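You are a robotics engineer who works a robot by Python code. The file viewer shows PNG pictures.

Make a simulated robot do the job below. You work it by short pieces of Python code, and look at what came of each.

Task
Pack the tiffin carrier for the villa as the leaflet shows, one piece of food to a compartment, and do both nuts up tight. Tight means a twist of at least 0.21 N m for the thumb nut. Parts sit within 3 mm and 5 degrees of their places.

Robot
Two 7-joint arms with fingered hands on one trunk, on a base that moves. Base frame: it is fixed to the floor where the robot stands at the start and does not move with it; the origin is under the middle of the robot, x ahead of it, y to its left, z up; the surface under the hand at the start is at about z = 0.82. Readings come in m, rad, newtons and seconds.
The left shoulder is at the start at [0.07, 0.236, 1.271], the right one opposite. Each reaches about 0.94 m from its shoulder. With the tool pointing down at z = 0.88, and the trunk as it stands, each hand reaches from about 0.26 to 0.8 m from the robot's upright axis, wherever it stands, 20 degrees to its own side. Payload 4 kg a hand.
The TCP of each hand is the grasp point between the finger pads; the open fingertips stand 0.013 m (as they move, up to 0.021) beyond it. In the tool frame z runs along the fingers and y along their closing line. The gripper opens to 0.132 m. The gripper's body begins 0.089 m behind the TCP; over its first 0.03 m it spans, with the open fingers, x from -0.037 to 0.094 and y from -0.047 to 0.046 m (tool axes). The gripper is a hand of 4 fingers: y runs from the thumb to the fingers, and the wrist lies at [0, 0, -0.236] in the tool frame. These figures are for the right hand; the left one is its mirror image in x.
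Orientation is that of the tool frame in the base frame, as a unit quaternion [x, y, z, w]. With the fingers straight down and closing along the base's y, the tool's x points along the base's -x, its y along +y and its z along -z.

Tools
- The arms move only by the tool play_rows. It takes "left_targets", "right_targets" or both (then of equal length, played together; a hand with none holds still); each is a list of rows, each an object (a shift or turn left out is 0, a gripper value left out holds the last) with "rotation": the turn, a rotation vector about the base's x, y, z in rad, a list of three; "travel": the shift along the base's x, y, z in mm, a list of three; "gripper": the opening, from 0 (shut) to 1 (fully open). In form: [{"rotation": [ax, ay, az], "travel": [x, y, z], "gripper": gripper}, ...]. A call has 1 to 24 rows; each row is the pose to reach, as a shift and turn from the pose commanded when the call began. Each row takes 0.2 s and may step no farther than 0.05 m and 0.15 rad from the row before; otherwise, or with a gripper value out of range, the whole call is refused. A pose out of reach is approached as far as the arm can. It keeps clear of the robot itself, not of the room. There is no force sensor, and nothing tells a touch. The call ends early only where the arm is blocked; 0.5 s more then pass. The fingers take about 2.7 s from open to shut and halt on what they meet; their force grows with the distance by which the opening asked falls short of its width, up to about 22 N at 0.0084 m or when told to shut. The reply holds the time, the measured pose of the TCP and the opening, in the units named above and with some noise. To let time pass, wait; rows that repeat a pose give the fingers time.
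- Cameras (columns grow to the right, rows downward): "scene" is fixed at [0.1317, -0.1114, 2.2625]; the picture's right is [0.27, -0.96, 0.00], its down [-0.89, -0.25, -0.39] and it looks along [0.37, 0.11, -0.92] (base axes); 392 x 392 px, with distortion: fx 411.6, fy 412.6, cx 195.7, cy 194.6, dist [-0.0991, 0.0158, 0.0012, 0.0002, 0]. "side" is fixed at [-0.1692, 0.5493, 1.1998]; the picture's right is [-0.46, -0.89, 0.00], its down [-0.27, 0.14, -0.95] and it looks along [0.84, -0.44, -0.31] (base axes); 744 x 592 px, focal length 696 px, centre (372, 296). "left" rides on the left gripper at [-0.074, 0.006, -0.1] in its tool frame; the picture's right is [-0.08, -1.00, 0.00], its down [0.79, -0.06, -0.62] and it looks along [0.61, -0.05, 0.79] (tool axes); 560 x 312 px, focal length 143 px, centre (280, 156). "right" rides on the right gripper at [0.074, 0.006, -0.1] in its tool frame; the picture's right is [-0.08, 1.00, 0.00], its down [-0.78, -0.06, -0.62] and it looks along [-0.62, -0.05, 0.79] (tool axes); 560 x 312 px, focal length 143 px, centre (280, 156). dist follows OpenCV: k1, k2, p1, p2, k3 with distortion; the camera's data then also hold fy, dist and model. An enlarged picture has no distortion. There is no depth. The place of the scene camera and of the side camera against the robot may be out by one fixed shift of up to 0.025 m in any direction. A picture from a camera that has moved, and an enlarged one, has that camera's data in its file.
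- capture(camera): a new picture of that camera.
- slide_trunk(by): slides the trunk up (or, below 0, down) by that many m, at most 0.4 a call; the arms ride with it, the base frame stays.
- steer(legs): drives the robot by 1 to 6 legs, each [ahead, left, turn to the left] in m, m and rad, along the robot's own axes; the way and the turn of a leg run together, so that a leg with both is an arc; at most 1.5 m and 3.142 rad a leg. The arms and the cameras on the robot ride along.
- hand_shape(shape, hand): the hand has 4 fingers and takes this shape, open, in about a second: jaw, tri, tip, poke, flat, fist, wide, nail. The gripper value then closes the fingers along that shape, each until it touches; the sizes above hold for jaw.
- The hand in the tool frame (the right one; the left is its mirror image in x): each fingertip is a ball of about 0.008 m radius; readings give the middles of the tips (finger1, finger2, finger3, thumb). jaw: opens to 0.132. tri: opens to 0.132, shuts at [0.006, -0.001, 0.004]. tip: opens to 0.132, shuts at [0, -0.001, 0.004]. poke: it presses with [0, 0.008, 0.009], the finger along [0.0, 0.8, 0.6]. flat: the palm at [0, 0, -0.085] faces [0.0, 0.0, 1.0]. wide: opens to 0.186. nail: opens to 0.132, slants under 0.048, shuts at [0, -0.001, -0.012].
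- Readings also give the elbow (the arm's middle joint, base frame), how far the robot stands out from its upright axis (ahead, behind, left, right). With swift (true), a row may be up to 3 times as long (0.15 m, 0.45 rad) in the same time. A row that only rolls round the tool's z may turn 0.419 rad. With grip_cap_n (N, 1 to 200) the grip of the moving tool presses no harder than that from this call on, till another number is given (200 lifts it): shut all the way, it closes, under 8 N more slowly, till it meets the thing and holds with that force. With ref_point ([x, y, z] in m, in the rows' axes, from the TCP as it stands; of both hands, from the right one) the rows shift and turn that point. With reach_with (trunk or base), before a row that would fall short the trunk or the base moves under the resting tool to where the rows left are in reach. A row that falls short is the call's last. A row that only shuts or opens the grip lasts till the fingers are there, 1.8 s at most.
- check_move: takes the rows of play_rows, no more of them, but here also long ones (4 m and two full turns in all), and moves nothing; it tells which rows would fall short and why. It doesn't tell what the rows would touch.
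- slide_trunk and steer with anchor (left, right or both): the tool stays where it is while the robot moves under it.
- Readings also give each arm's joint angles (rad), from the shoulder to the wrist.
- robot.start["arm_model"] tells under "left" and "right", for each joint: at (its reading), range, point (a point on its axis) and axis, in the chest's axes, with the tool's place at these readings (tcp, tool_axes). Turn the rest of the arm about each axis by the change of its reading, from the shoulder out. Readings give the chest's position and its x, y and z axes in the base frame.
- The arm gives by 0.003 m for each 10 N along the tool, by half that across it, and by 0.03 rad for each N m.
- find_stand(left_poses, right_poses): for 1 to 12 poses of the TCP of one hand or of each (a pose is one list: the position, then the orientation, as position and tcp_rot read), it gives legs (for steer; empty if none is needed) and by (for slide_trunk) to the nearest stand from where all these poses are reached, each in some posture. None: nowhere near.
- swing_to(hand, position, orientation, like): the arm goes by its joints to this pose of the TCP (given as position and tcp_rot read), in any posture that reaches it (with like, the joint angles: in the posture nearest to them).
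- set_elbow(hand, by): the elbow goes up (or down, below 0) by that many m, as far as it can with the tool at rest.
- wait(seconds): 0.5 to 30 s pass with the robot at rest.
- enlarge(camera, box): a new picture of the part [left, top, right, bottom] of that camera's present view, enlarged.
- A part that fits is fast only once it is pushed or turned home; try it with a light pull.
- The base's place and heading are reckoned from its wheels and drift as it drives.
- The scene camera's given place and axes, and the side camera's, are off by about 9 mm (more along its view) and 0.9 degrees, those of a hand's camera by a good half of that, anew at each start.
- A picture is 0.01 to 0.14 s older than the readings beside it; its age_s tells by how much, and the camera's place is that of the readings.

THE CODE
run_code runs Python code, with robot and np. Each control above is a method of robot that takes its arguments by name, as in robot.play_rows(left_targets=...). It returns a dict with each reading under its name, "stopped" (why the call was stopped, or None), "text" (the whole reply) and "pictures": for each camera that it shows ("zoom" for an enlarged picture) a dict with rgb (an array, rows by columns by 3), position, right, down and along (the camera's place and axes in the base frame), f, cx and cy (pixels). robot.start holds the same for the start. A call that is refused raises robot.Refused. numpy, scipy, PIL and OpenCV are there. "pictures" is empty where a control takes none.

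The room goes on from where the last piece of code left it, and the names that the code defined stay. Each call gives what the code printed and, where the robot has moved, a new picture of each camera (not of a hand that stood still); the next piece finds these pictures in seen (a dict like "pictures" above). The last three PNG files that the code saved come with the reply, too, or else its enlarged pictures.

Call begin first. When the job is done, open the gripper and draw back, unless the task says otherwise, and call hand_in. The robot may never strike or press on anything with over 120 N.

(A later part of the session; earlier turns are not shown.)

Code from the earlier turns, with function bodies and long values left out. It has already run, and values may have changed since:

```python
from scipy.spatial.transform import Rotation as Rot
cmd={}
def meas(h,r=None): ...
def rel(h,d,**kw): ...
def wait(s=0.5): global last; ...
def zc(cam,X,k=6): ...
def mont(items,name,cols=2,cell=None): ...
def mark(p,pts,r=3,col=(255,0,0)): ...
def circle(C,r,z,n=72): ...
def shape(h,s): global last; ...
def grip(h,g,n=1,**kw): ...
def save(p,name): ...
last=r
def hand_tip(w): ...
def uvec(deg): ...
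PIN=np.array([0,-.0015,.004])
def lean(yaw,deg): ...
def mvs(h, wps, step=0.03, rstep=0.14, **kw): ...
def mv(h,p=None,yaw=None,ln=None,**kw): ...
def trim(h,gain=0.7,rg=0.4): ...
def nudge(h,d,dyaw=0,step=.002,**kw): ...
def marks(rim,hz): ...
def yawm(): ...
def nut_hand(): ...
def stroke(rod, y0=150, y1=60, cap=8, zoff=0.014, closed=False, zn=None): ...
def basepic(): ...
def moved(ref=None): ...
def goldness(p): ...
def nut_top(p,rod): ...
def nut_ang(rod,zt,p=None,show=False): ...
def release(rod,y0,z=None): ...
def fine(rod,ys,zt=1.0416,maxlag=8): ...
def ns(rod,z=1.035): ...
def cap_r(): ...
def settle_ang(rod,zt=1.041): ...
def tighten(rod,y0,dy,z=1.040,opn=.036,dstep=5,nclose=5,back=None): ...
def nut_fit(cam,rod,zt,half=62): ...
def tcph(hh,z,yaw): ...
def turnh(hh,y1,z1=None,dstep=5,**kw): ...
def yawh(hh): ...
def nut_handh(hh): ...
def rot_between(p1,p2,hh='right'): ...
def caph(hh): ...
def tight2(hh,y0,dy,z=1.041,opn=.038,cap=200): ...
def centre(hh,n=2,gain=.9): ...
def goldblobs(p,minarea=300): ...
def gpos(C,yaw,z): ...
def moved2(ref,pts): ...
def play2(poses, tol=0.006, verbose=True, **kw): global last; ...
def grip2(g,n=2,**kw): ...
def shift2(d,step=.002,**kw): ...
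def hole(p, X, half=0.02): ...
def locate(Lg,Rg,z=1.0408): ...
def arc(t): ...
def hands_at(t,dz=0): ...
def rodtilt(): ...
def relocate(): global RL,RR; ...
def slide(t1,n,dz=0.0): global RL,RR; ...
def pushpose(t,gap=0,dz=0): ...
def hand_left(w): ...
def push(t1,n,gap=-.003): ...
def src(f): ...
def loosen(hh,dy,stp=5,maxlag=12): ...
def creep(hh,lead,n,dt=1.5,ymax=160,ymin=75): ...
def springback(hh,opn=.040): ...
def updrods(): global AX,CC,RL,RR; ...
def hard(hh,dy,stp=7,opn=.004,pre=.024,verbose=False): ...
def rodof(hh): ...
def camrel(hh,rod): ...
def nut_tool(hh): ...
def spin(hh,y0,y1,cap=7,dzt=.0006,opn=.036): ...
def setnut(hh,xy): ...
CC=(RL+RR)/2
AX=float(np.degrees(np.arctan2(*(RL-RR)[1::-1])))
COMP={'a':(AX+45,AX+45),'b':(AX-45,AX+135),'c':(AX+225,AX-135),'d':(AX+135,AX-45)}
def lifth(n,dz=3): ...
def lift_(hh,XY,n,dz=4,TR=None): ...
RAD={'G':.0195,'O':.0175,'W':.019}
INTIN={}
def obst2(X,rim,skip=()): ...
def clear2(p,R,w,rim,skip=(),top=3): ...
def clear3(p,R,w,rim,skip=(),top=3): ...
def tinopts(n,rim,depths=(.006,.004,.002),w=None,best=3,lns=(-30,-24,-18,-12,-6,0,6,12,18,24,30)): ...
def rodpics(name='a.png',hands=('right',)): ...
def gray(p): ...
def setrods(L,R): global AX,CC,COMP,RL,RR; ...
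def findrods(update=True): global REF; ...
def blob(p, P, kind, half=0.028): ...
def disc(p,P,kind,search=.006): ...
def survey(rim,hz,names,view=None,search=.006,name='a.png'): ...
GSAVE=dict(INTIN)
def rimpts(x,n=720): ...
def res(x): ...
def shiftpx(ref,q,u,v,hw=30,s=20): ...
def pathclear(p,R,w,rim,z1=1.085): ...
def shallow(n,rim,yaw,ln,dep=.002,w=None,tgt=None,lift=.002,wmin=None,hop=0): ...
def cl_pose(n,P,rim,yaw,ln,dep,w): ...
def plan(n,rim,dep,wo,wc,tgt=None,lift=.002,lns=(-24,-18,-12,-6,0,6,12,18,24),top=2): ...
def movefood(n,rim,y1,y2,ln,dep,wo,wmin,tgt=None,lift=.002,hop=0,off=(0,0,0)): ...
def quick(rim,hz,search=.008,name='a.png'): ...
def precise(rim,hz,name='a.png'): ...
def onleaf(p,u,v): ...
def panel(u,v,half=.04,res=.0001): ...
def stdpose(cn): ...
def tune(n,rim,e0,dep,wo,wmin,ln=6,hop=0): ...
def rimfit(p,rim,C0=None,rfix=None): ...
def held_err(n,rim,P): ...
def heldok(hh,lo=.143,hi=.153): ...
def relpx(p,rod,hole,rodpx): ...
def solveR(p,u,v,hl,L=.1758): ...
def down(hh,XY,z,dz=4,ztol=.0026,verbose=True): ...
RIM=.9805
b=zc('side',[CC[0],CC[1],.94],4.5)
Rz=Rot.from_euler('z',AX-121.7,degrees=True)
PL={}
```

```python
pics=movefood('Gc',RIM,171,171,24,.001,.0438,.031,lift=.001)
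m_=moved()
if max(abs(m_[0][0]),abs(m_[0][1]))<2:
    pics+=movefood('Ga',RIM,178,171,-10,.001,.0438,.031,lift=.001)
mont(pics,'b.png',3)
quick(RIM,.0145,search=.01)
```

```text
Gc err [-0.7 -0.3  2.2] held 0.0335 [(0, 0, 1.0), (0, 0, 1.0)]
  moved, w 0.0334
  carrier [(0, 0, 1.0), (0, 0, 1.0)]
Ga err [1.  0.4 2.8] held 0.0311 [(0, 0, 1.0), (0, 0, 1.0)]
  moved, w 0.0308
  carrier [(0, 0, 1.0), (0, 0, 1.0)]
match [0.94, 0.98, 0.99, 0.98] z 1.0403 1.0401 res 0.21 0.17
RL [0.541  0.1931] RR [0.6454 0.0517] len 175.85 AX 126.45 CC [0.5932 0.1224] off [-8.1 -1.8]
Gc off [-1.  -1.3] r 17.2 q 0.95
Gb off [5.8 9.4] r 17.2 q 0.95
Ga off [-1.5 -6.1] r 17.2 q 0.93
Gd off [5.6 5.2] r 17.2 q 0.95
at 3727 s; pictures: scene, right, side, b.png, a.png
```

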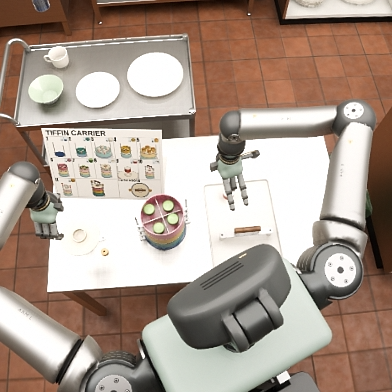

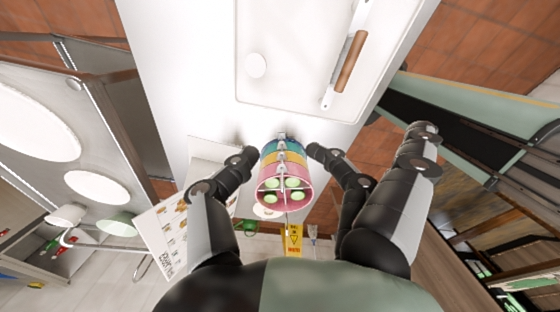

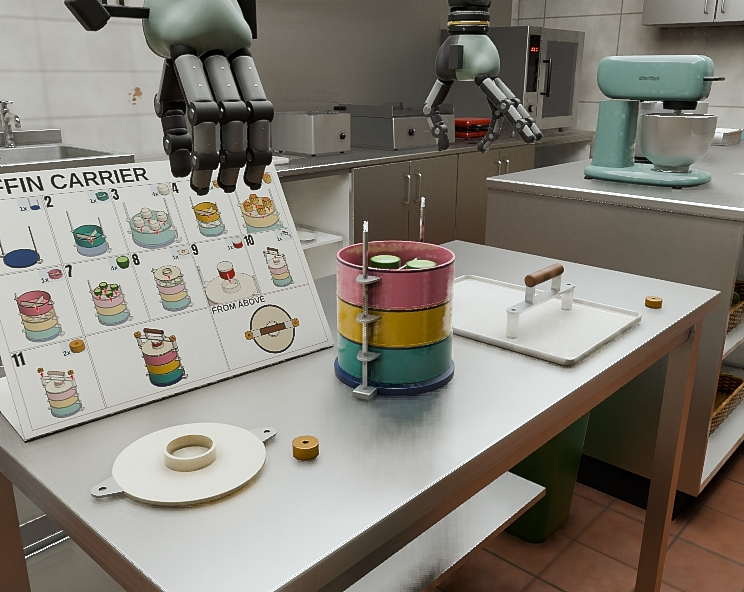

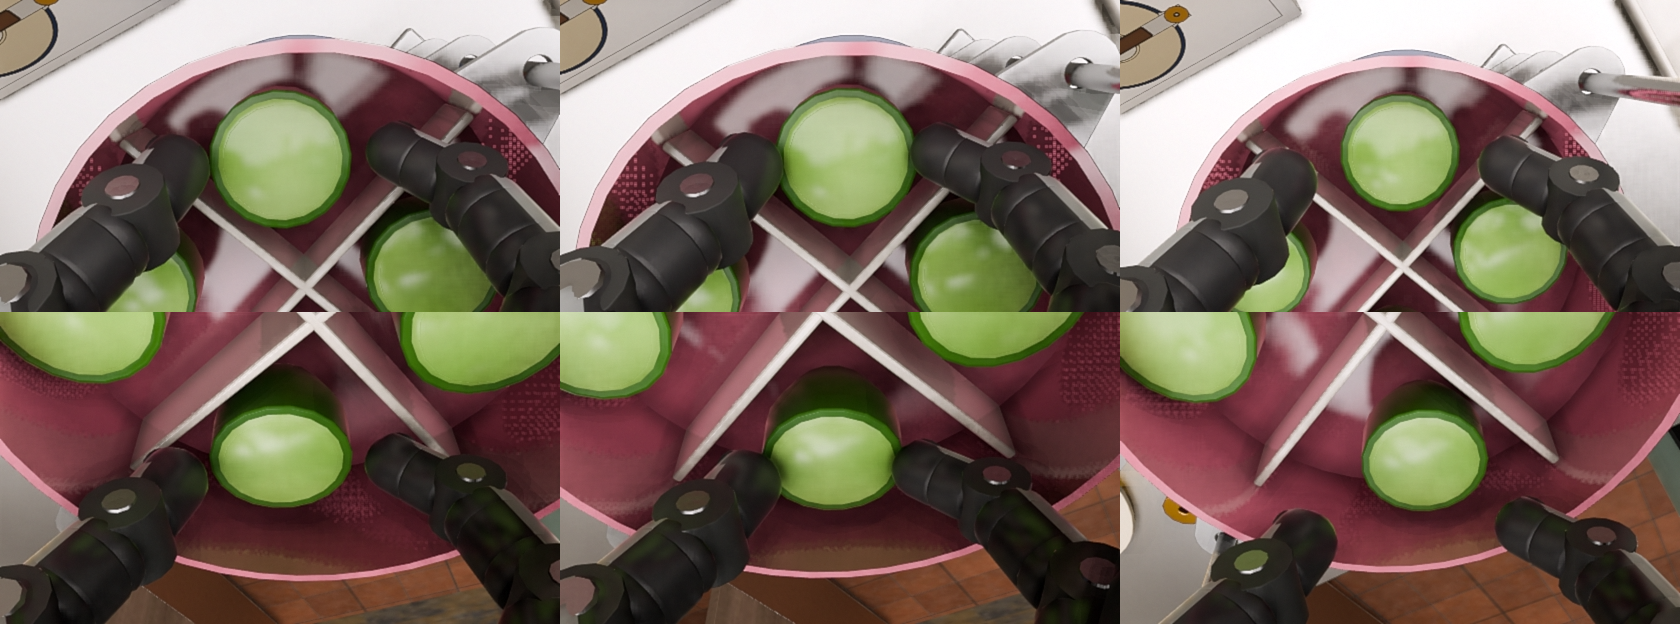

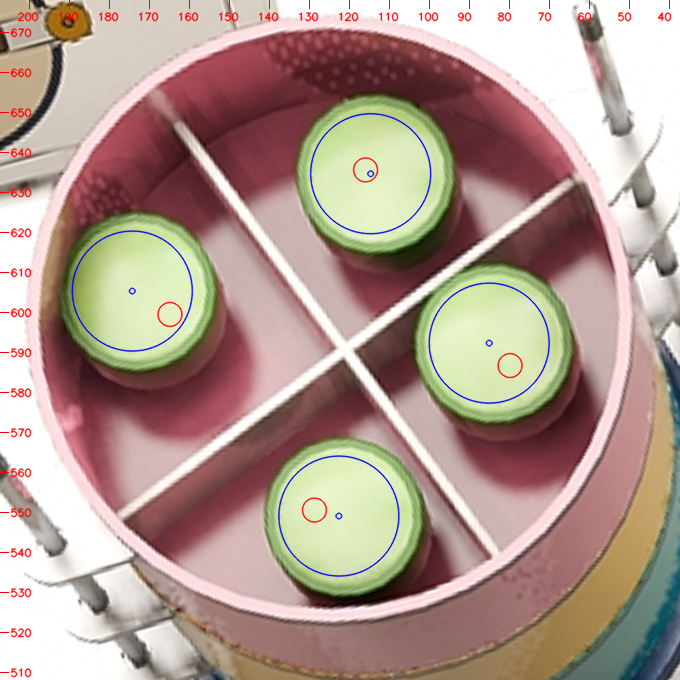

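```python
print(last['right_fingertips'],last['right_grip_width'],last['right_grip_width']/.132)
for w in (.046,.048,.044):
    grip('right',w/.132,2); wait(.5); print(w,last['right_fingertips'],last['right_grip_width'])
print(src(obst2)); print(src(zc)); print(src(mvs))
```

```text
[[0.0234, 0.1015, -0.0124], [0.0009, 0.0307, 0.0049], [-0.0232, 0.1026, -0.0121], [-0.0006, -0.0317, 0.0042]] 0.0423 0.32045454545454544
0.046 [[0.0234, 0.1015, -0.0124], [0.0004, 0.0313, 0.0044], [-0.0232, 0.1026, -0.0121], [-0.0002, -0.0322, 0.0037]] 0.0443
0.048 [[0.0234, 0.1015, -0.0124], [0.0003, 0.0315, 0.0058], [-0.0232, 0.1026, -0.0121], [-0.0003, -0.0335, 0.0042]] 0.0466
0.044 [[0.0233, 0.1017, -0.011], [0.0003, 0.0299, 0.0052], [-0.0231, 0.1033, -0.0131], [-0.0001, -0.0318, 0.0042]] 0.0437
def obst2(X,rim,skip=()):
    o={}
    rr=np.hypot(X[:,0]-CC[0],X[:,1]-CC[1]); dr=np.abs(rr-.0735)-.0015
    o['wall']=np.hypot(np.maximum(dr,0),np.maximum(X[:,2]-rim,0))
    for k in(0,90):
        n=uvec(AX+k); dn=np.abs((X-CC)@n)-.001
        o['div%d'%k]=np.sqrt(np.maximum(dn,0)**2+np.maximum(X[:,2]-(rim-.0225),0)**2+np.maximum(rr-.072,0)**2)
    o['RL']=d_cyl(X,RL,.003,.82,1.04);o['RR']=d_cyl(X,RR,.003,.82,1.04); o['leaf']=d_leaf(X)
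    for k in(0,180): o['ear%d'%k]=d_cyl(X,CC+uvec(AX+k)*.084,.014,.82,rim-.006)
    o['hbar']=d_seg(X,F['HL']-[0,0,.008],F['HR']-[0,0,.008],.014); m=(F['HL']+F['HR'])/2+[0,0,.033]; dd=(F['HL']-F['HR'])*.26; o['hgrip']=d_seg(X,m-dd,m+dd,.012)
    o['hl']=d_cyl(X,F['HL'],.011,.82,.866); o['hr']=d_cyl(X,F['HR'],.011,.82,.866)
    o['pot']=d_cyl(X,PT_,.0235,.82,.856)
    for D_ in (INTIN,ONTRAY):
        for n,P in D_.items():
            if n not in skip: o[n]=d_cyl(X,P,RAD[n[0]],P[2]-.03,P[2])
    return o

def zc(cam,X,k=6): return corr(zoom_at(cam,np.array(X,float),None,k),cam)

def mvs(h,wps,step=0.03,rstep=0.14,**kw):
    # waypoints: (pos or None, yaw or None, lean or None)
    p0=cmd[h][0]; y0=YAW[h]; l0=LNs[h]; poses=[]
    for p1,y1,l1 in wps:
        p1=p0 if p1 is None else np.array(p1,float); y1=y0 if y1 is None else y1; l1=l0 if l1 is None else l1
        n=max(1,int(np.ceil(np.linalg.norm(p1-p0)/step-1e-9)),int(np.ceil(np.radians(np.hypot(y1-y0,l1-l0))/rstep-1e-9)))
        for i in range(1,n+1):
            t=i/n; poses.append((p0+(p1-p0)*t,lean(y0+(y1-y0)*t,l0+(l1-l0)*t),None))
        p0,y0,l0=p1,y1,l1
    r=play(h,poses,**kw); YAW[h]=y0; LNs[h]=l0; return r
at 3731 s; pictures: scene, side
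```

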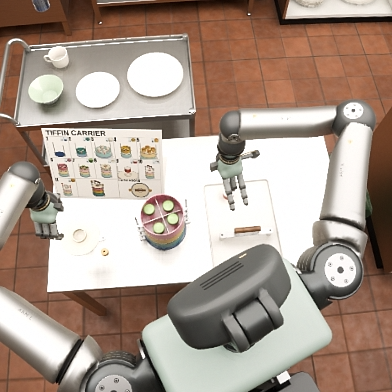

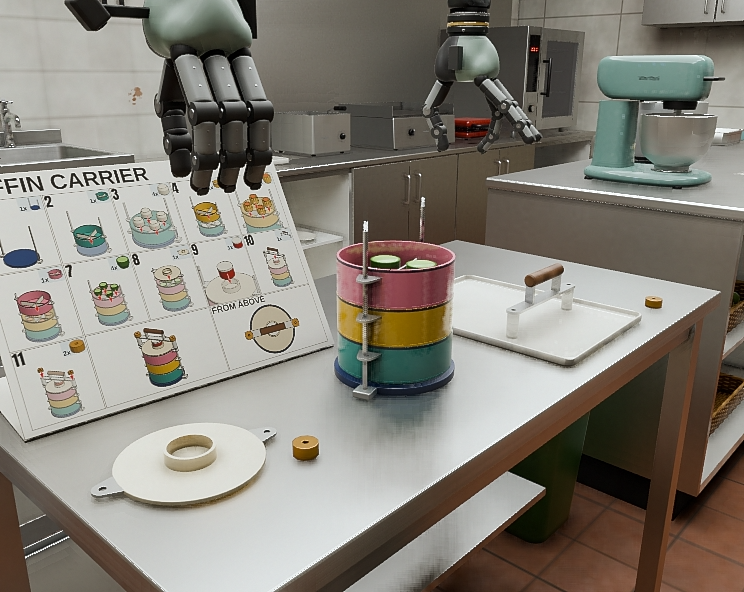

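```python
pics=movefood('Gd',RIM,76,81,6,-.0003,.0438,.027,lift=.0003,off=(0,.0005,0))
m_=moved()
if max(abs(m_[0][0]),abs(m_[0][1]))<2:
    pics+=movefood('Gb',RIM,251,261,24,-.0003,.0438,.027,lift=.0003,off=(0,.0005,0))
mont(pics,'b.png',3)
quick(RIM,.0145,search=.01)
```

```text
Gd err [0.8 1.3 1.9] held 0.0327 [(0, 0, 1.0), (0, 0, 1.0)]
  moved, w 0.0321
  carrier [(0, 0, 1.0), (0, 0, 1.0)]
Gb err [ 0.4 -1.3  0.2] held 0.0329 [(0, 0, 1.0), (0, 0, 1.0)]
  moved, w 0.0329
  carrier [(0, 0, 1.0), (0, 0, 1.0)]
match [0.94, 0.98, 0.99, 0.98] z 1.0403 1.0401 res 0.18 0.15
RL [0.5409 0.1931] RR [0.6454 0.0517] len 175.85 AX 126.45 CC [0.5931 0.1224] off [-8.1 -1.8]
Gc off [-1.3 -0.8] r 17.2 q 0.95
Gb off [0.8 0.4] r 17.2 q 0.95
Ga off [-1.9 -5.6] r 17.2 q 0.93
Gd off [0.7 1.2] r 17.2 q 0.94
at 3772 s; pictures: scene, side, b.png, a.png
```

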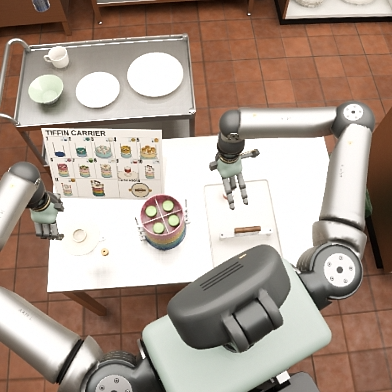

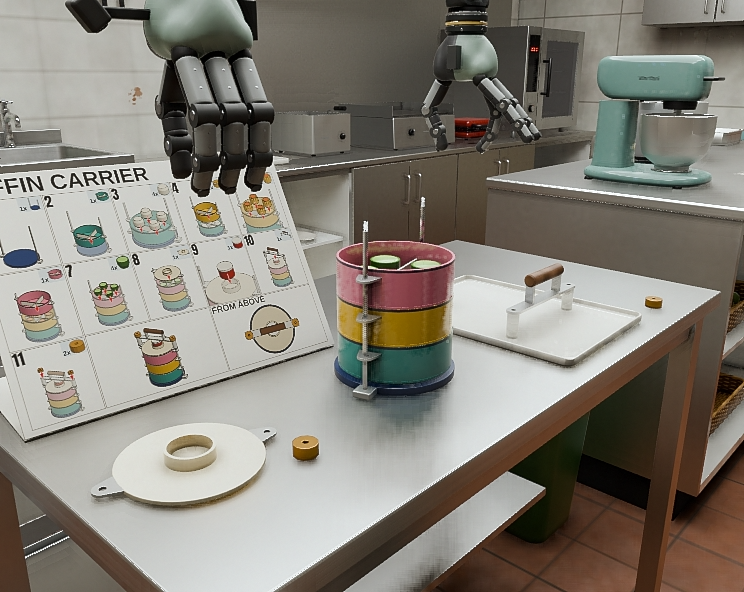

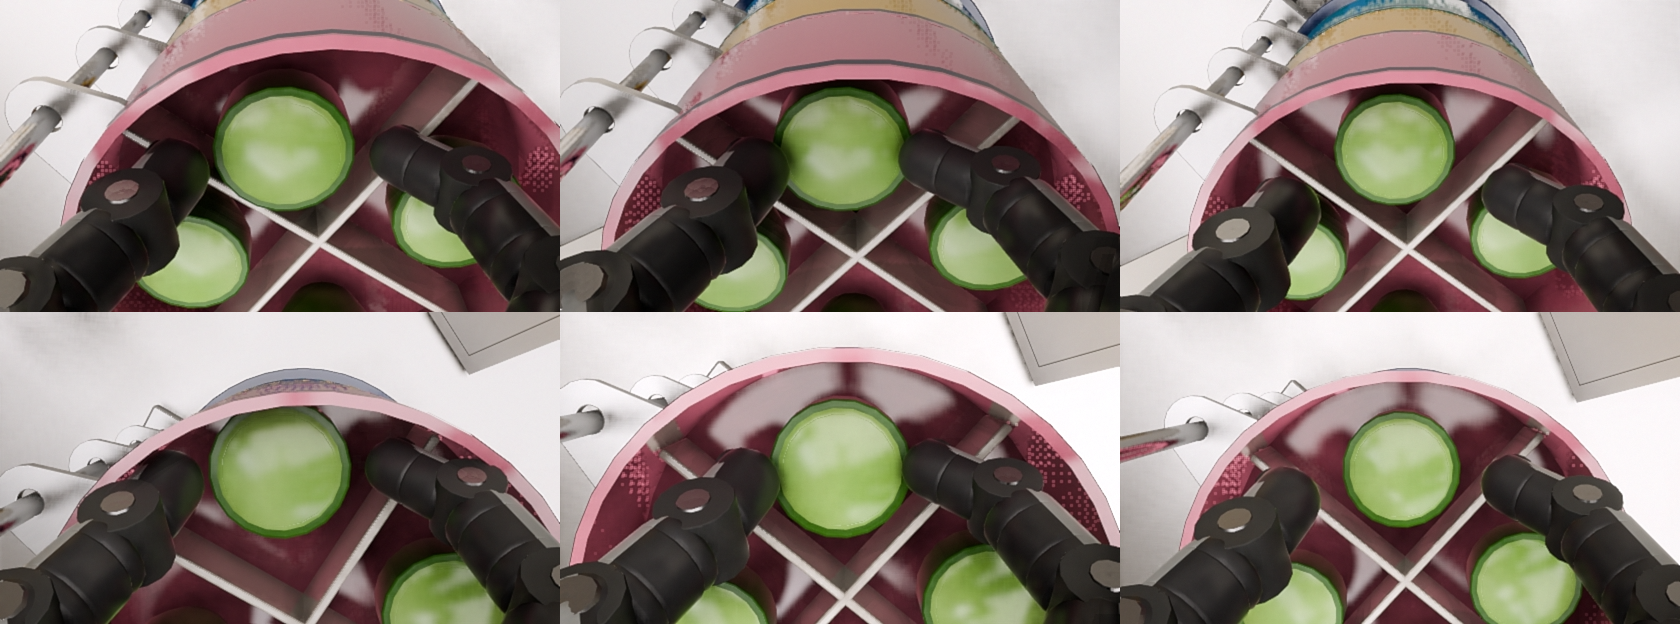

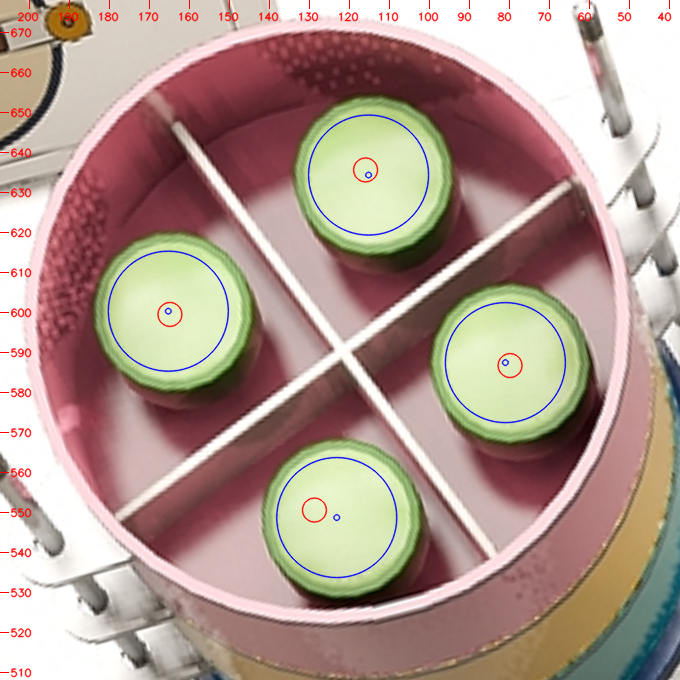

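```python
o=plan('Ga',RIM,-.0003,.0438,.038,lift=.0005,lns=(-24,-18,-12,-6,0,6),top=3)
pics=movefood('Ga',RIM,o[1],o[2],o[3],-.0003,.0438,.027,lift=.0003,off=(0,.0005,0))
mont(pics,'b.png',3)
quick(RIM,.0145,search=.01,name='c.png'); E=precise(RIM,.0145); print({n:np.round(E[n]*1000,1) for n in E})
```

```text
Ga -0.0003 -0.2 (176, 171, -12, (0.0, 'div0'), (1.8, 'wall'), (2.4, 'wall'), 12.3)
Ga -0.0003 -0.3 (176, 171, -18, (0.1, 'div0'), (2.4, 'div0'), (3.2, 'div0'), 17.5)
Ga -0.0003 -0.4 (176, 171, -24, (0.1, 'div0'), (2.4, 'div0'), (3.3, 'div0'), 21.6)
Ga err [-0.3  0.4  2.1] held 0.0328 [(0, 0, 1.0), (0, 0, 1.0)]
  moved, w 0.0273
  carrier [(0, 0, 1.0), (0, 0, 1.0)]
match [0.94, 0.98, 0.99, 0.98] z 1.0402 1.0401 res 0.16 0.15
RL [0.5409 0.1931] RR [0.6454 0.0517] len 175.85 AX 126.44 CC [0.5932 0.1224] off [-8.1 -1.8]
Gc off [-1.2 -0.7] r 17.2 q 0.95
Gb off [0.9 0.5] r 17.2 q 0.95
Ga off [ 0.1 -0.4] r 17.2 q 0.94
Gd off [0.8 1.2] r 17.2 q 0.94
tin centre off [0.1  0.63] r 71.83 123 0.1
   Gc [-0.7 -2.3] r 17.1 0.89
   Gb [ 1.6 -1.3] r 17.2 0.91
   Ga [ 1.  -1.9] r 17.2 0.92
   Gd [1.3 0. ] r 17.0 0.74
tin centre off [0.04 0.84] r 71.63 180 0.12
   Gc [-1.3 -2.8] r 17.2 0.95
   Gb [ 0.8 -1.5] r 17.2 0.96
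   Ga [ 0.  -2.3] r 17.2 0.95
   Gd [ 0.7 -0.9] r 17.2 0.95
{'Gc': array([-1. , -2.5]), 'Gb': array([ 1.2, -1.4]), 'Ga': array([ 0.5, -2.1]), 'Gd': array([ 1. , -0.4])}
at 3800 s; pictures: scene, side, b.png, c.png, a.png
```

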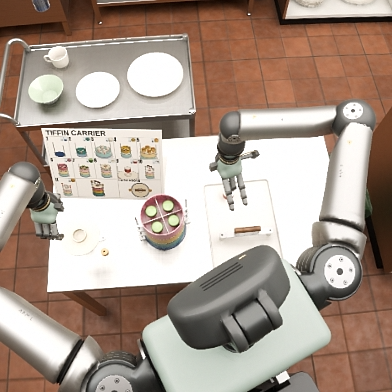

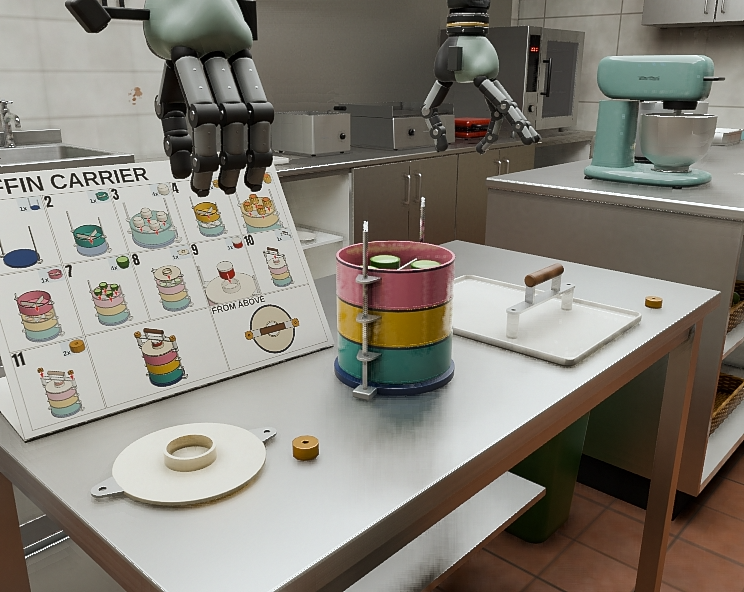

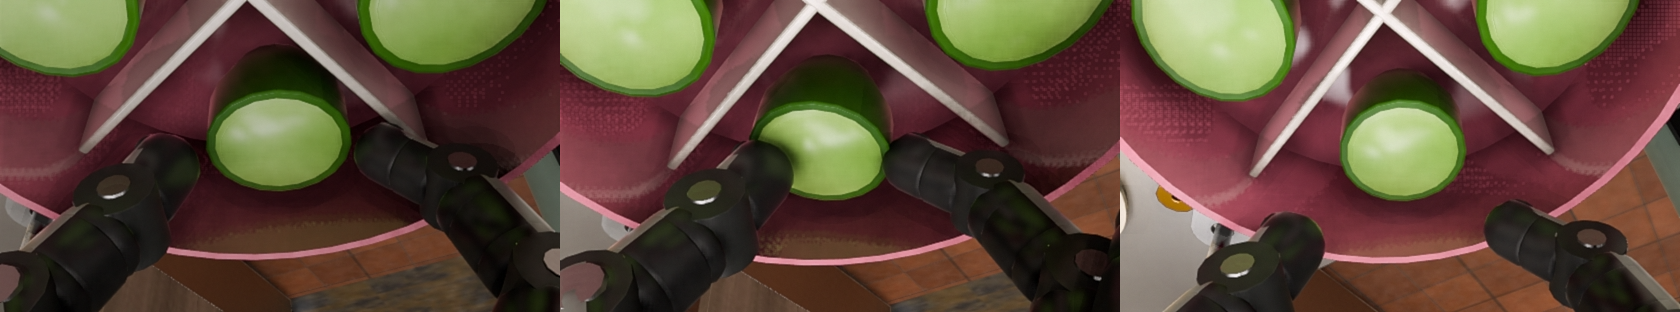

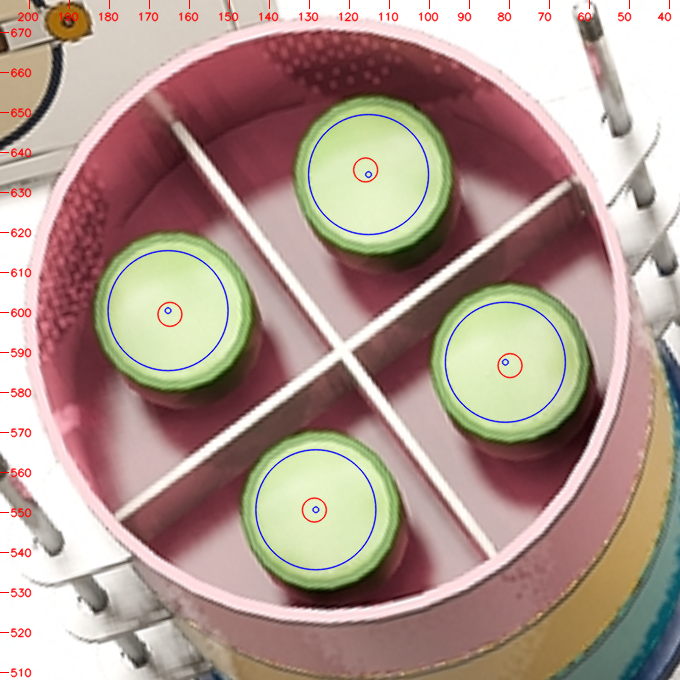

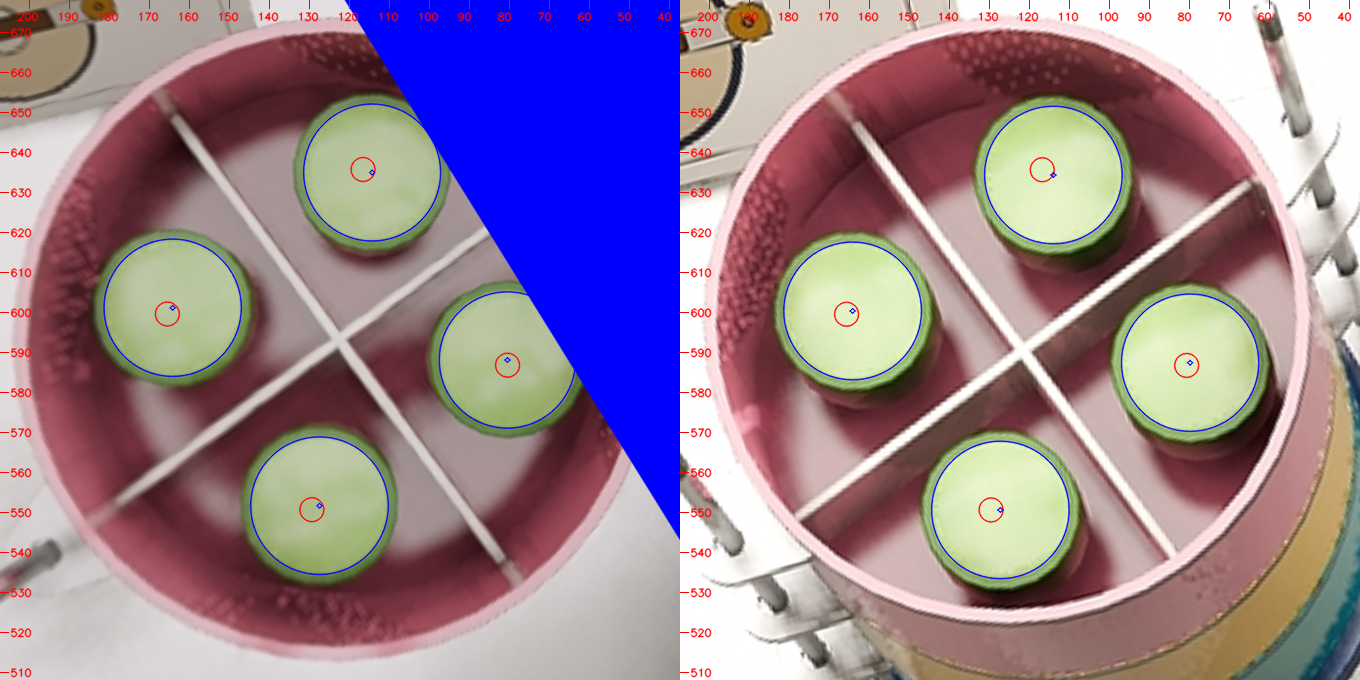

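```python
for n in INTIN:
    yaw,sg=stdpose(n[1])
    for ln in (6,12,18,24):
        R=lean(yaw,sg*ln); print(n,ln,[cl_pose(n,INTIN[n],RIM,yaw,sg*ln,d,.0445) for d in (.002,.0035,.005)],pathclear(INTIN[n]-[0,0,.003]-R.apply(PIN),R,.0445,RIM))
```

```text
Gc 6 [(1.0, 'div90'), (-0.0, 'div90'), (-0.9, 'div90')] 11.8
Gc 12 [(0.9, 'div90'), (-0.1, 'div90'), (-1.0, 'div90')] 17.4
Gc 18 [(0.9, 'div90'), (-0.2, 'div90'), (-1.1, 'div90')] 20.7
Gc 24 [(0.8, 'div90'), (-0.3, 'div90'), (-1.2, 'div90')] 22.8
Gb 6 [(0.4, 'wall'), (0.3, 'wall'), (-0.6, 'div0')] 10.4
Gb 12 [(1.3, 'div0'), (0.3, 'div0'), (-0.6, 'div0')] 16.1
Gb 18 [(1.3, 'div0'), (0.2, 'div0'), (-0.7, 'div0')] 20.1
Gb 24 [(1.2, 'div0'), (0.1, 'div0'), (-0.8, 'div0')] 22.5
Ga 6 [(1.1, 'div0'), (0.3, 'div0'), (-0.7, 'div0')] 11.1
Ga 12 [(1.2, 'div0'), (0.2, 'div0'), (-0.8, 'div0')] 16.8
Ga 18 [(1.2, 'div0'), (0.1, 'div0'), (-0.9, 'div0')] 20.5
Ga 24 [(1.1, 'div0'), (0.0, 'div0'), (-1.0, 'div0')] 22.8
Gd 6 [(1.0, 'div0'), (-0.0, 'div90'), (-0.9, 'div90')] 12.0
Gd 12 [(0.9, 'div90'), (-0.1, 'div90'), (-1.0, 'div90')] 17.7
Gd 18 [(0.9, 'div90'), (-0.2, 'div90'), (-1.1, 'div90')] 21.0
Gd 24 [(0.8, 'div90'), (-0.3, 'div90'), (-1.2, 'div90')] 23.1
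at 3800 s; pictures: none, as the robot has not moved
```

```python
for n in ['Gc','Ga']:
    tune(n,RIM,E[n],.002,.0445,.030,ln=12,hop=.006); print(last['right_grip_width'])
E2=precise(RIM,.0145); print({n:np.round(E2[n]*1000,1) for n in E2})
```

```text
Gc known [-1.  -2.5] arm err [-0.2 -0.4  4.1]
   err [-2.  -2.3] 70 0.26 disc 16.7 0.93
   err [ 1.8 -5.5] 63 0.11 disc 15.0 0.57
   err [ 7.3 -7.4] 69 0.19 disc 17.9 0.34
  after release [ 8.3 -7.6]
  carrier [(0, 0, 1.0), (0, 0, 1.0)]
0.0457
Ga known [ 0.5 -2.1] arm err [0.4 1.3 0.3]
   err [ 3. -2.] 68 0.16 disc 16.9 0.99
   err [ 2.8 -1.9] 62 0.19 disc 16.9 0.98
   err [ 2.4 -0.2] 63 0.19 disc 16.9 0.98
   err [ 2.8 -0.6] 62 0.11 disc 17.0 0.99
  after release [ 0.3 -0.7]
  carrier [(0, 0, 1.0), (0, 0, 1.0)]
0.0448
tin centre off [-1.04 -0.24] r 71.95 125 0.11
   Gc [4.4 3.1] r 17.1 0.91
   Gb [ 2.4 -1.3] r 17.2 0.92
   Ga [0.5 0.3] r 17.2 0.92
   Gd [0.5 0.2] r 17.0 0.86
tin centre off [-0.04  0.22] r 71.6 180 0.11
   Gc [3.8 3.1] r 17.2 0.96
   Gb [ 1.2 -1.5] r 17.2 0.96
   Ga [-0.5 -0.4] r 17.2 0.94
   Gd [ 0.4 -0.7] r 17.2 0.95
{'Gc': array([4.1, 3.1]), 'Gb': array([ 1.8, -1.4]), 'Ga': array([ 0. , -0.1]), 'Gd': array([ 0.5, -0.3])}
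at 3849 s; pictures: scene, side, a.png
```

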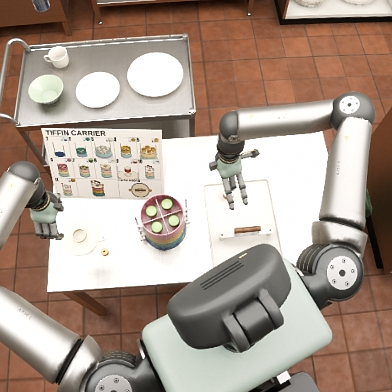

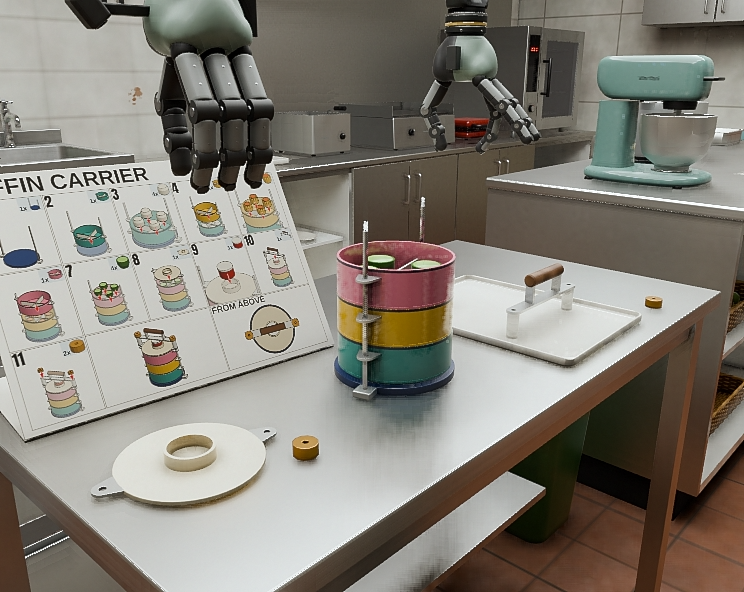

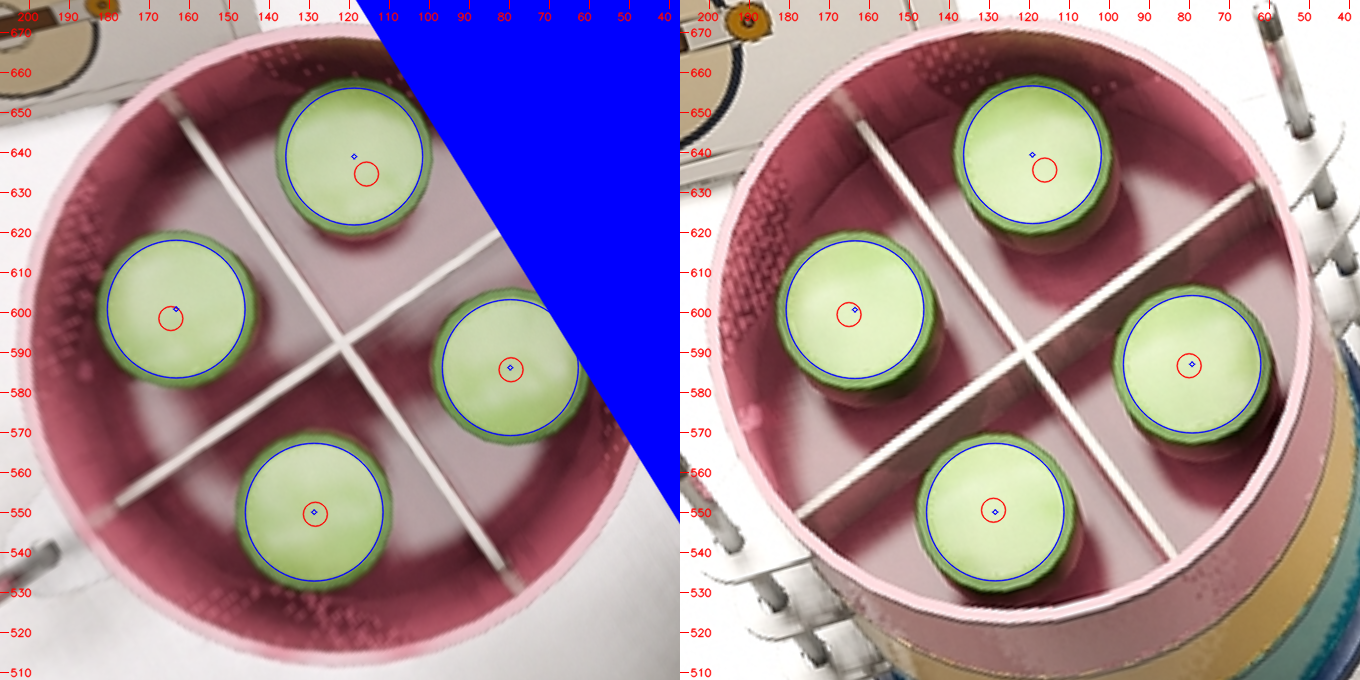

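```python
def held_err2(n,rim,P,search=.008):
    p=zc('right',P,2.4); Ct,r_,k,m=rimfit(p,rim,rfix=.072); X,rr,q=disc(p,P,n[0],search)
    e=(X-Ct)[:2]-.043*uvec(COMP[n[1]][0])[:2]; print('   err',np.round(e*1000,1),k,round(m,2),'disc',round(rr*1000,1),round(q,2),'w',last['right_grip_width'],'ez',round((meas('right')[0][2]-cmd['right'][0][2])*1000,1)); return e,q,p
def tune2(n,rim,e0,dep,wo,wmin,ln=12,hop=0,out=.0007,yaw=None):
    h='right'; y_,sg=stdpose(n[1])
    if yaw is not None and abs(yaw-y_)>90: sg=-sg
    yaw=y_ if yaw is None else yaw
    R=lean(yaw,sg*ln); P=INTIN[n].copy(); p=P-[0,0,dep]-R.apply(PIN)+out*uvec(COMP[n[1]][0])
    pc=pathclear(p,R,wo,rim); assert pc>2.5,pc
    grip(h,wo/.132,1,grip_cap_n=4); zs=1.085; pics=[]
    mv(h,np.r_[p[:2],zs],yaw,sg*ln,verbose=False)
    trim(h); mv(h,np.r_[p[:2],rim+.022],verbose=False,step=.015)
    trim(h,.5); mv(h,p+[0,0,.012],verbose=False,step=.008); wait(.5)
    trim(h,.5); mv(h,p,step=.002,tol=.006,verbose=False); wait(.5); ea=meas(h)[0]-p; print(n,'known',np.round(e0*1000,1),'arm err',np.round(ea*1000,1))
    eb,q,pp=held_err2(n,rim,P); bias=eb-e0; pics.append(zc('right',P,3.5))
    if ea[2]<.0028 and q>.85:
        grip(h,.18,3,grip_cap_n=4); wait(.5); print('  w',last['right_grip_width'])
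        if last['right_grip_width']>wmin:
            if hop: nudge(h,[0,0,hop*1000],step=.003,verbose=False); wait(.5); pics.append(zc('right',P,3.5)); nudge(h,[0,0,-hop*1000],step=.002,verbose=False); wait(.5)
            for it in range(4):
                e,q,pp=held_err2(n,rim,P); e=e-bias
                if np.linalg.norm(e)<.0006 or np.linalg.norm(e)>.007 or q<.85: break
                nudge(h,[0,0,.6],verbose=False); nudge(h,[*(-e*900),0],step=.001,verbose=False); nudge(h,[0,0,-.6],verbose=False); wait(.5)
        grip(h,wo/.132,2); wait(.5); e,q,pp=held_err2(n,rim,P); print('  after release',np.round((e-bias)*1000,1)); pics.append(zc('right',P,3.5))
        INTIN[n]=np.r_[marks(rim,0)[n[1]][:2],P[2]]
    rel(h,[0,0,.03],step=.006,verbose=False); mv(h,np.r_[cmd[h][0][:2],zs],verbose=False); print('  carrier',moved())
    return pics
quick(RIM,.0145,search=.008,name='c.png')
for yw_ in (COMP['c'][1],COMP['c'][1]+180):
  for ln in (-24,-12,12,24): print(yw_,ln,cl_pose('Gc',INTIN['Gc'],RIM,yw_,ln,.002,.044))
pics=tune2('Gc',RIM,E2['Gc'],.0015,.044,.030,ln=18,hop=.006,out=0)
mont(pics,'b.png',3)
E2=precise(RIM,.0145); print({n:np.round(E2[n]*1000,1) for n in E2})
```

```text
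match [0.94, 0.98, 0.99, 0.98] z 1.0402 1.0401 res 0.19 0.15
RL [0.541  0.1931] RR [0.6454 0.0517] len 175.82 AX 126.43 CC [0.5932 0.1224] off [-8.1 -1.8]
Gc off [3.8 4.5] r 17.2 q 0.95
Gb off [ 1.2 -0.1] r 17.2 q 0.95
Ga off [-0.5  0.9] r 17.2 q 0.93
Gd off [0.4 0.7] r 17.2 q 0.94
-8.57275872476444 -24 (-1.3, 'wall')
-8.57275872476444 -12 (-3.2, 'wall')
-8.57275872476444 12 (-7.5, 'wall')
-8.57275872476444 24 (-9.0, 'wall')
171.42724127523556 -24 (-7.1, 'wall')
171.42724127523556 -12 (-3.9, 'wall')
171.42724127523556 12 (-7.0, 'idle-RR')
171.42724127523556 24 (0.9, 'div0')
Gc known [4.1 3.1] arm err [ 0.1  0.4 -0.8]
   err [0.7 5.3] 61 0.14 disc 17.2 0.97 w 0.0445 ez -0.8
  w 0.0344
   err [1.3 4.3] 61 0.15 disc 17.0 0.96 w 0.0344 ez -0.5
   err [-1.9  2.1] 64 0.13 disc 17.1 0.96 w 0.0344 ez -0.6
   err [-3.8  2.8] 64 0.16 disc 16.9 0.97 w 0.0344 ez -0.8
   err [-2.9  2.2] 60 0.13 disc 16.9 0.96 w 0.0344 ez 0.4
   err [-3.2  2.5] 62 0.12 disc 16.9 0.96 w 0.0446 ez -0.1
  after release [0.3 0.2]
  carrier [(0, 0, 1.0), (0, 0, 1.0)]
tin centre off [-0.31  0.3 ] r 71.71 125 0.1
   Gc [-0.6  1.7] r 17.1 0.92
   Gb [ 1.7 -1.4] r 17.2 0.94
   Ga [ 0.6 -0.4] r 17.2 0.94
   Gd [1.3 0.2] r 17.0 0.84
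tin centre off [-0.37  0.54] r 71.62 180 0.12
   Gc [-1.1  1.3] r 17.2 0.95
   Gb [ 0.9 -1.4] r 17.2 0.96
   Ga [-0.5 -0.8] r 17.2 0.95
   Gd [ 0.7 -0.8] r 17.2 0.95
{'Gc': array([-0.8,  1.5]), 'Gb': array([ 1.3, -1.4]), 'Ga': array([ 0.1, -0.6]), 'Gd': array([ 1. , -0.3])}
at 3883 s; pictures: scene, side, c.png, b.png, a.png
```

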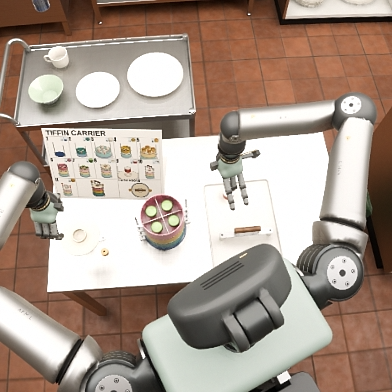

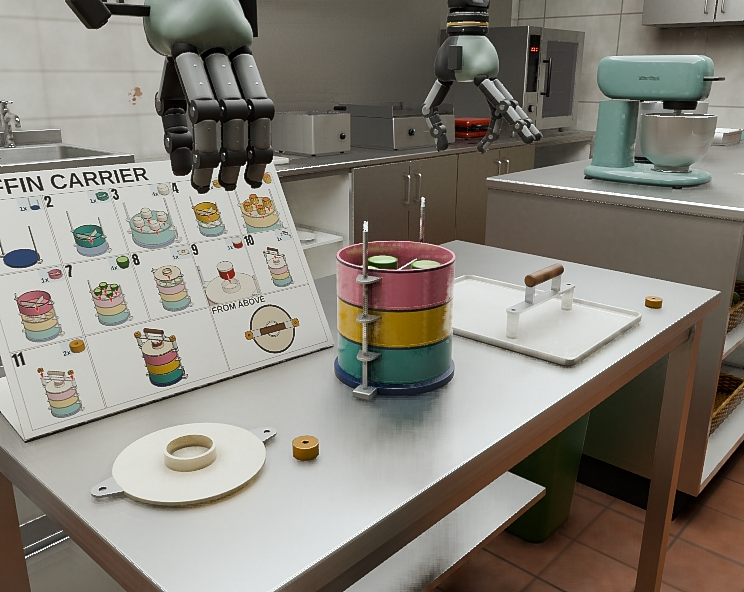

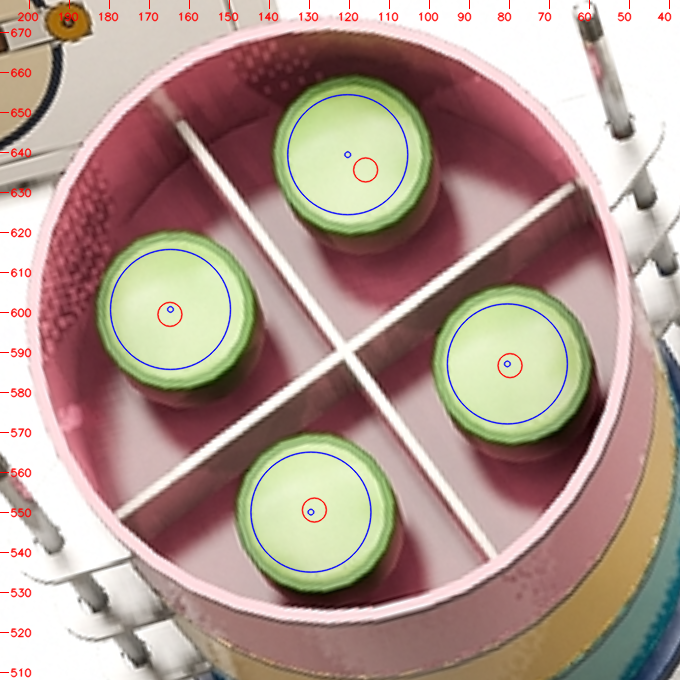

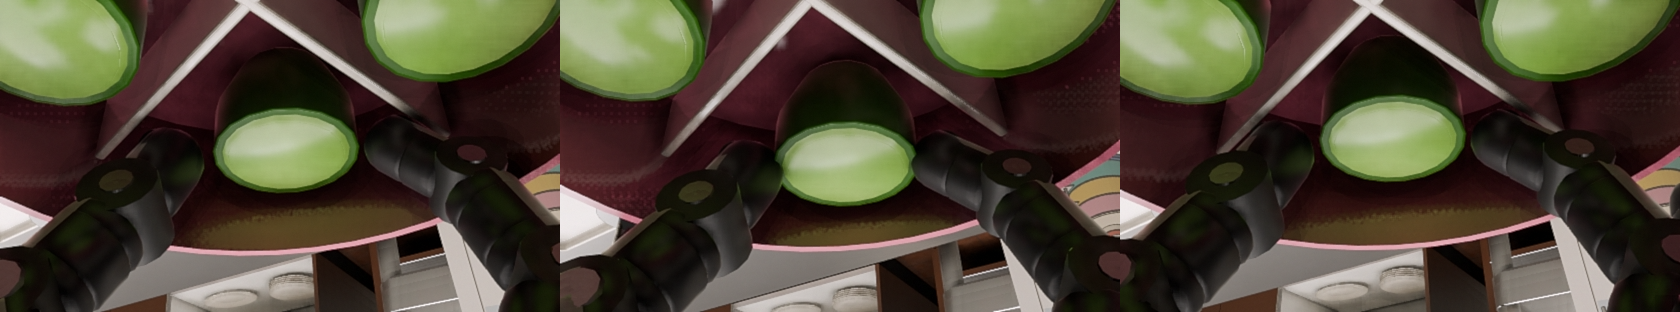

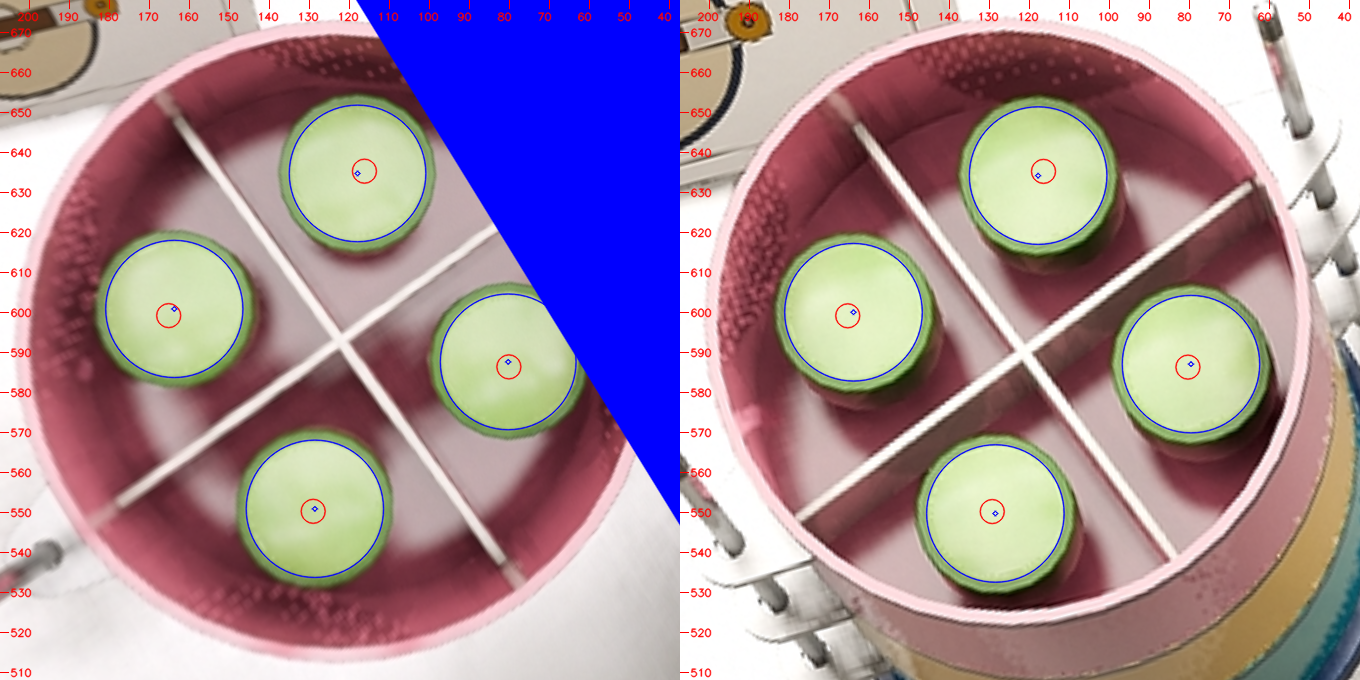

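```python
quick(RIM,.0145,search=.006,name='c.png'); pics=[]
for n in ['Gb','Gd','Gc']:
    pics+=tune2(n,RIM,E2[n],.0015,.044,.030,ln=14,hop=.006,out=.001)
    m_=moved(); assert max(abs(m_[0][0]),abs(m_[0][1]))<2
mont(pics,'b.png',3)
E3=precise(RIM,.0145); print({n:np.round(E3[n]*1000,1) for n in E3})
```

```text
match [0.94, 0.98, 0.99, 0.98] z 1.0402 1.0401 res 0.19 0.15
RL [0.541  0.1931] RR [0.6454 0.0517] len 175.82 AX 126.43 CC [0.5932 0.1224] off [-8.1 -1.8]
Gc off [-1.4  3.1] r 17.2 q 0.95
Gb off [0.6 0.2] r 17.2 q 0.95
Ga off [-0.8  0.9] r 17.2 q 0.94
Gd off [0.5 1. ] r 17.2 q 0.94
Gb known [ 1.3 -1.4] arm err [-0.3  0.6  0.5]
   err [1.9 0.4] 80 0.13 disc 17.0 0.97 w 0.0455 ez 0.5
  w 0.0362
   err [2.1 0.3] 88 0.11 disc 17.0 0.97 w 0.0362 ez 1.1
   err [1.  1.8] 91 0.12 disc 17.0 0.96 w 0.0362 ez 1.7
   err [1.4 2.1] 83 0.12 disc 17.0 0.96 w 0.0436 ez 1.4
  after release [0.8 0.3]
  carrier [(0, 0, 1.0), (0, 0, 1.0)]
Gd known [ 1.  -0.3] arm err [ 1.3 -0.2  0.3]
   err [ 1.3 -1.9] 85 0.11 disc 16.9 0.96 w 0.0438 ez 0.3
  w 0.0345
   err [-0.  -1.2] 92 0.14 disc 17.0 0.95 w 0.0345 ez 0.6
   err [ 0.  -1.4] 92 0.16 disc 17.0 0.96 w 0.0423 ez 1.3
  after release [-0.2  0.3]
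  carrier [(0, 0, 1.0), (0, 0, 1.0)]
Gc known [-0.8  1.5] arm err [-0.3 -0.8  1.1]
   err [-3.   2.6] 70 0.12 disc 16.9 0.94 w 0.0435 ez 1.1
  w 0.0341
   err [-2.9  2.6] 65 0.21 disc 17.1 0.94 w 0.0343 ez 0.4
   err [-1.4  0.8] 63 0.17 disc 16.9 0.94 w 0.0343 ez -0.2
   err [-2.8  1.9] 65 0.15 disc 17.0 0.94 w 0.0343 ez 0.5
   err [-2.2  1.5] 65 0.2 disc 17.1 0.94 w 0.0343 ez 0.6
   err [-2.6  1.8] 66 0.18 disc 17.0 0.93 w 0.0418 ez 0.5
  after release [-0.4  0.7]
  carrier [(0, 0, 1.0), (0, 0, 1.0)]
tin centre off [-0.54 -0.22] r 71.32 125 0.1
   Gc [-0.2  0.9] r 17.0 0.9
   Gb [0.9 0.3] r 17.1 0.93
   Ga [ 0.6 -0.5] r 17.1 0.94
   Gd [0. 1.] r 16.8 0.91
tin centre off [0.65 0.45] r 71.62 180 0.11
   Gc [-0.5  0.4] r 17.2 0.95
   Gb [0.2 0.4] r 17.2 0.96
   Ga [-0.6 -0.8] r 17.2 0.95
   Gd [-0.5 -0.3] r 17.2 0.95
{'Gc': array([-0.3,  0.7]), 'Gb': array([0.6, 0.3]), 'Ga': array([-0. , -0.7]), 'Gd': array([-0.2,  0.3])}
at 3956 s; pictures: scene, side, c.png, b.png, a.png
```

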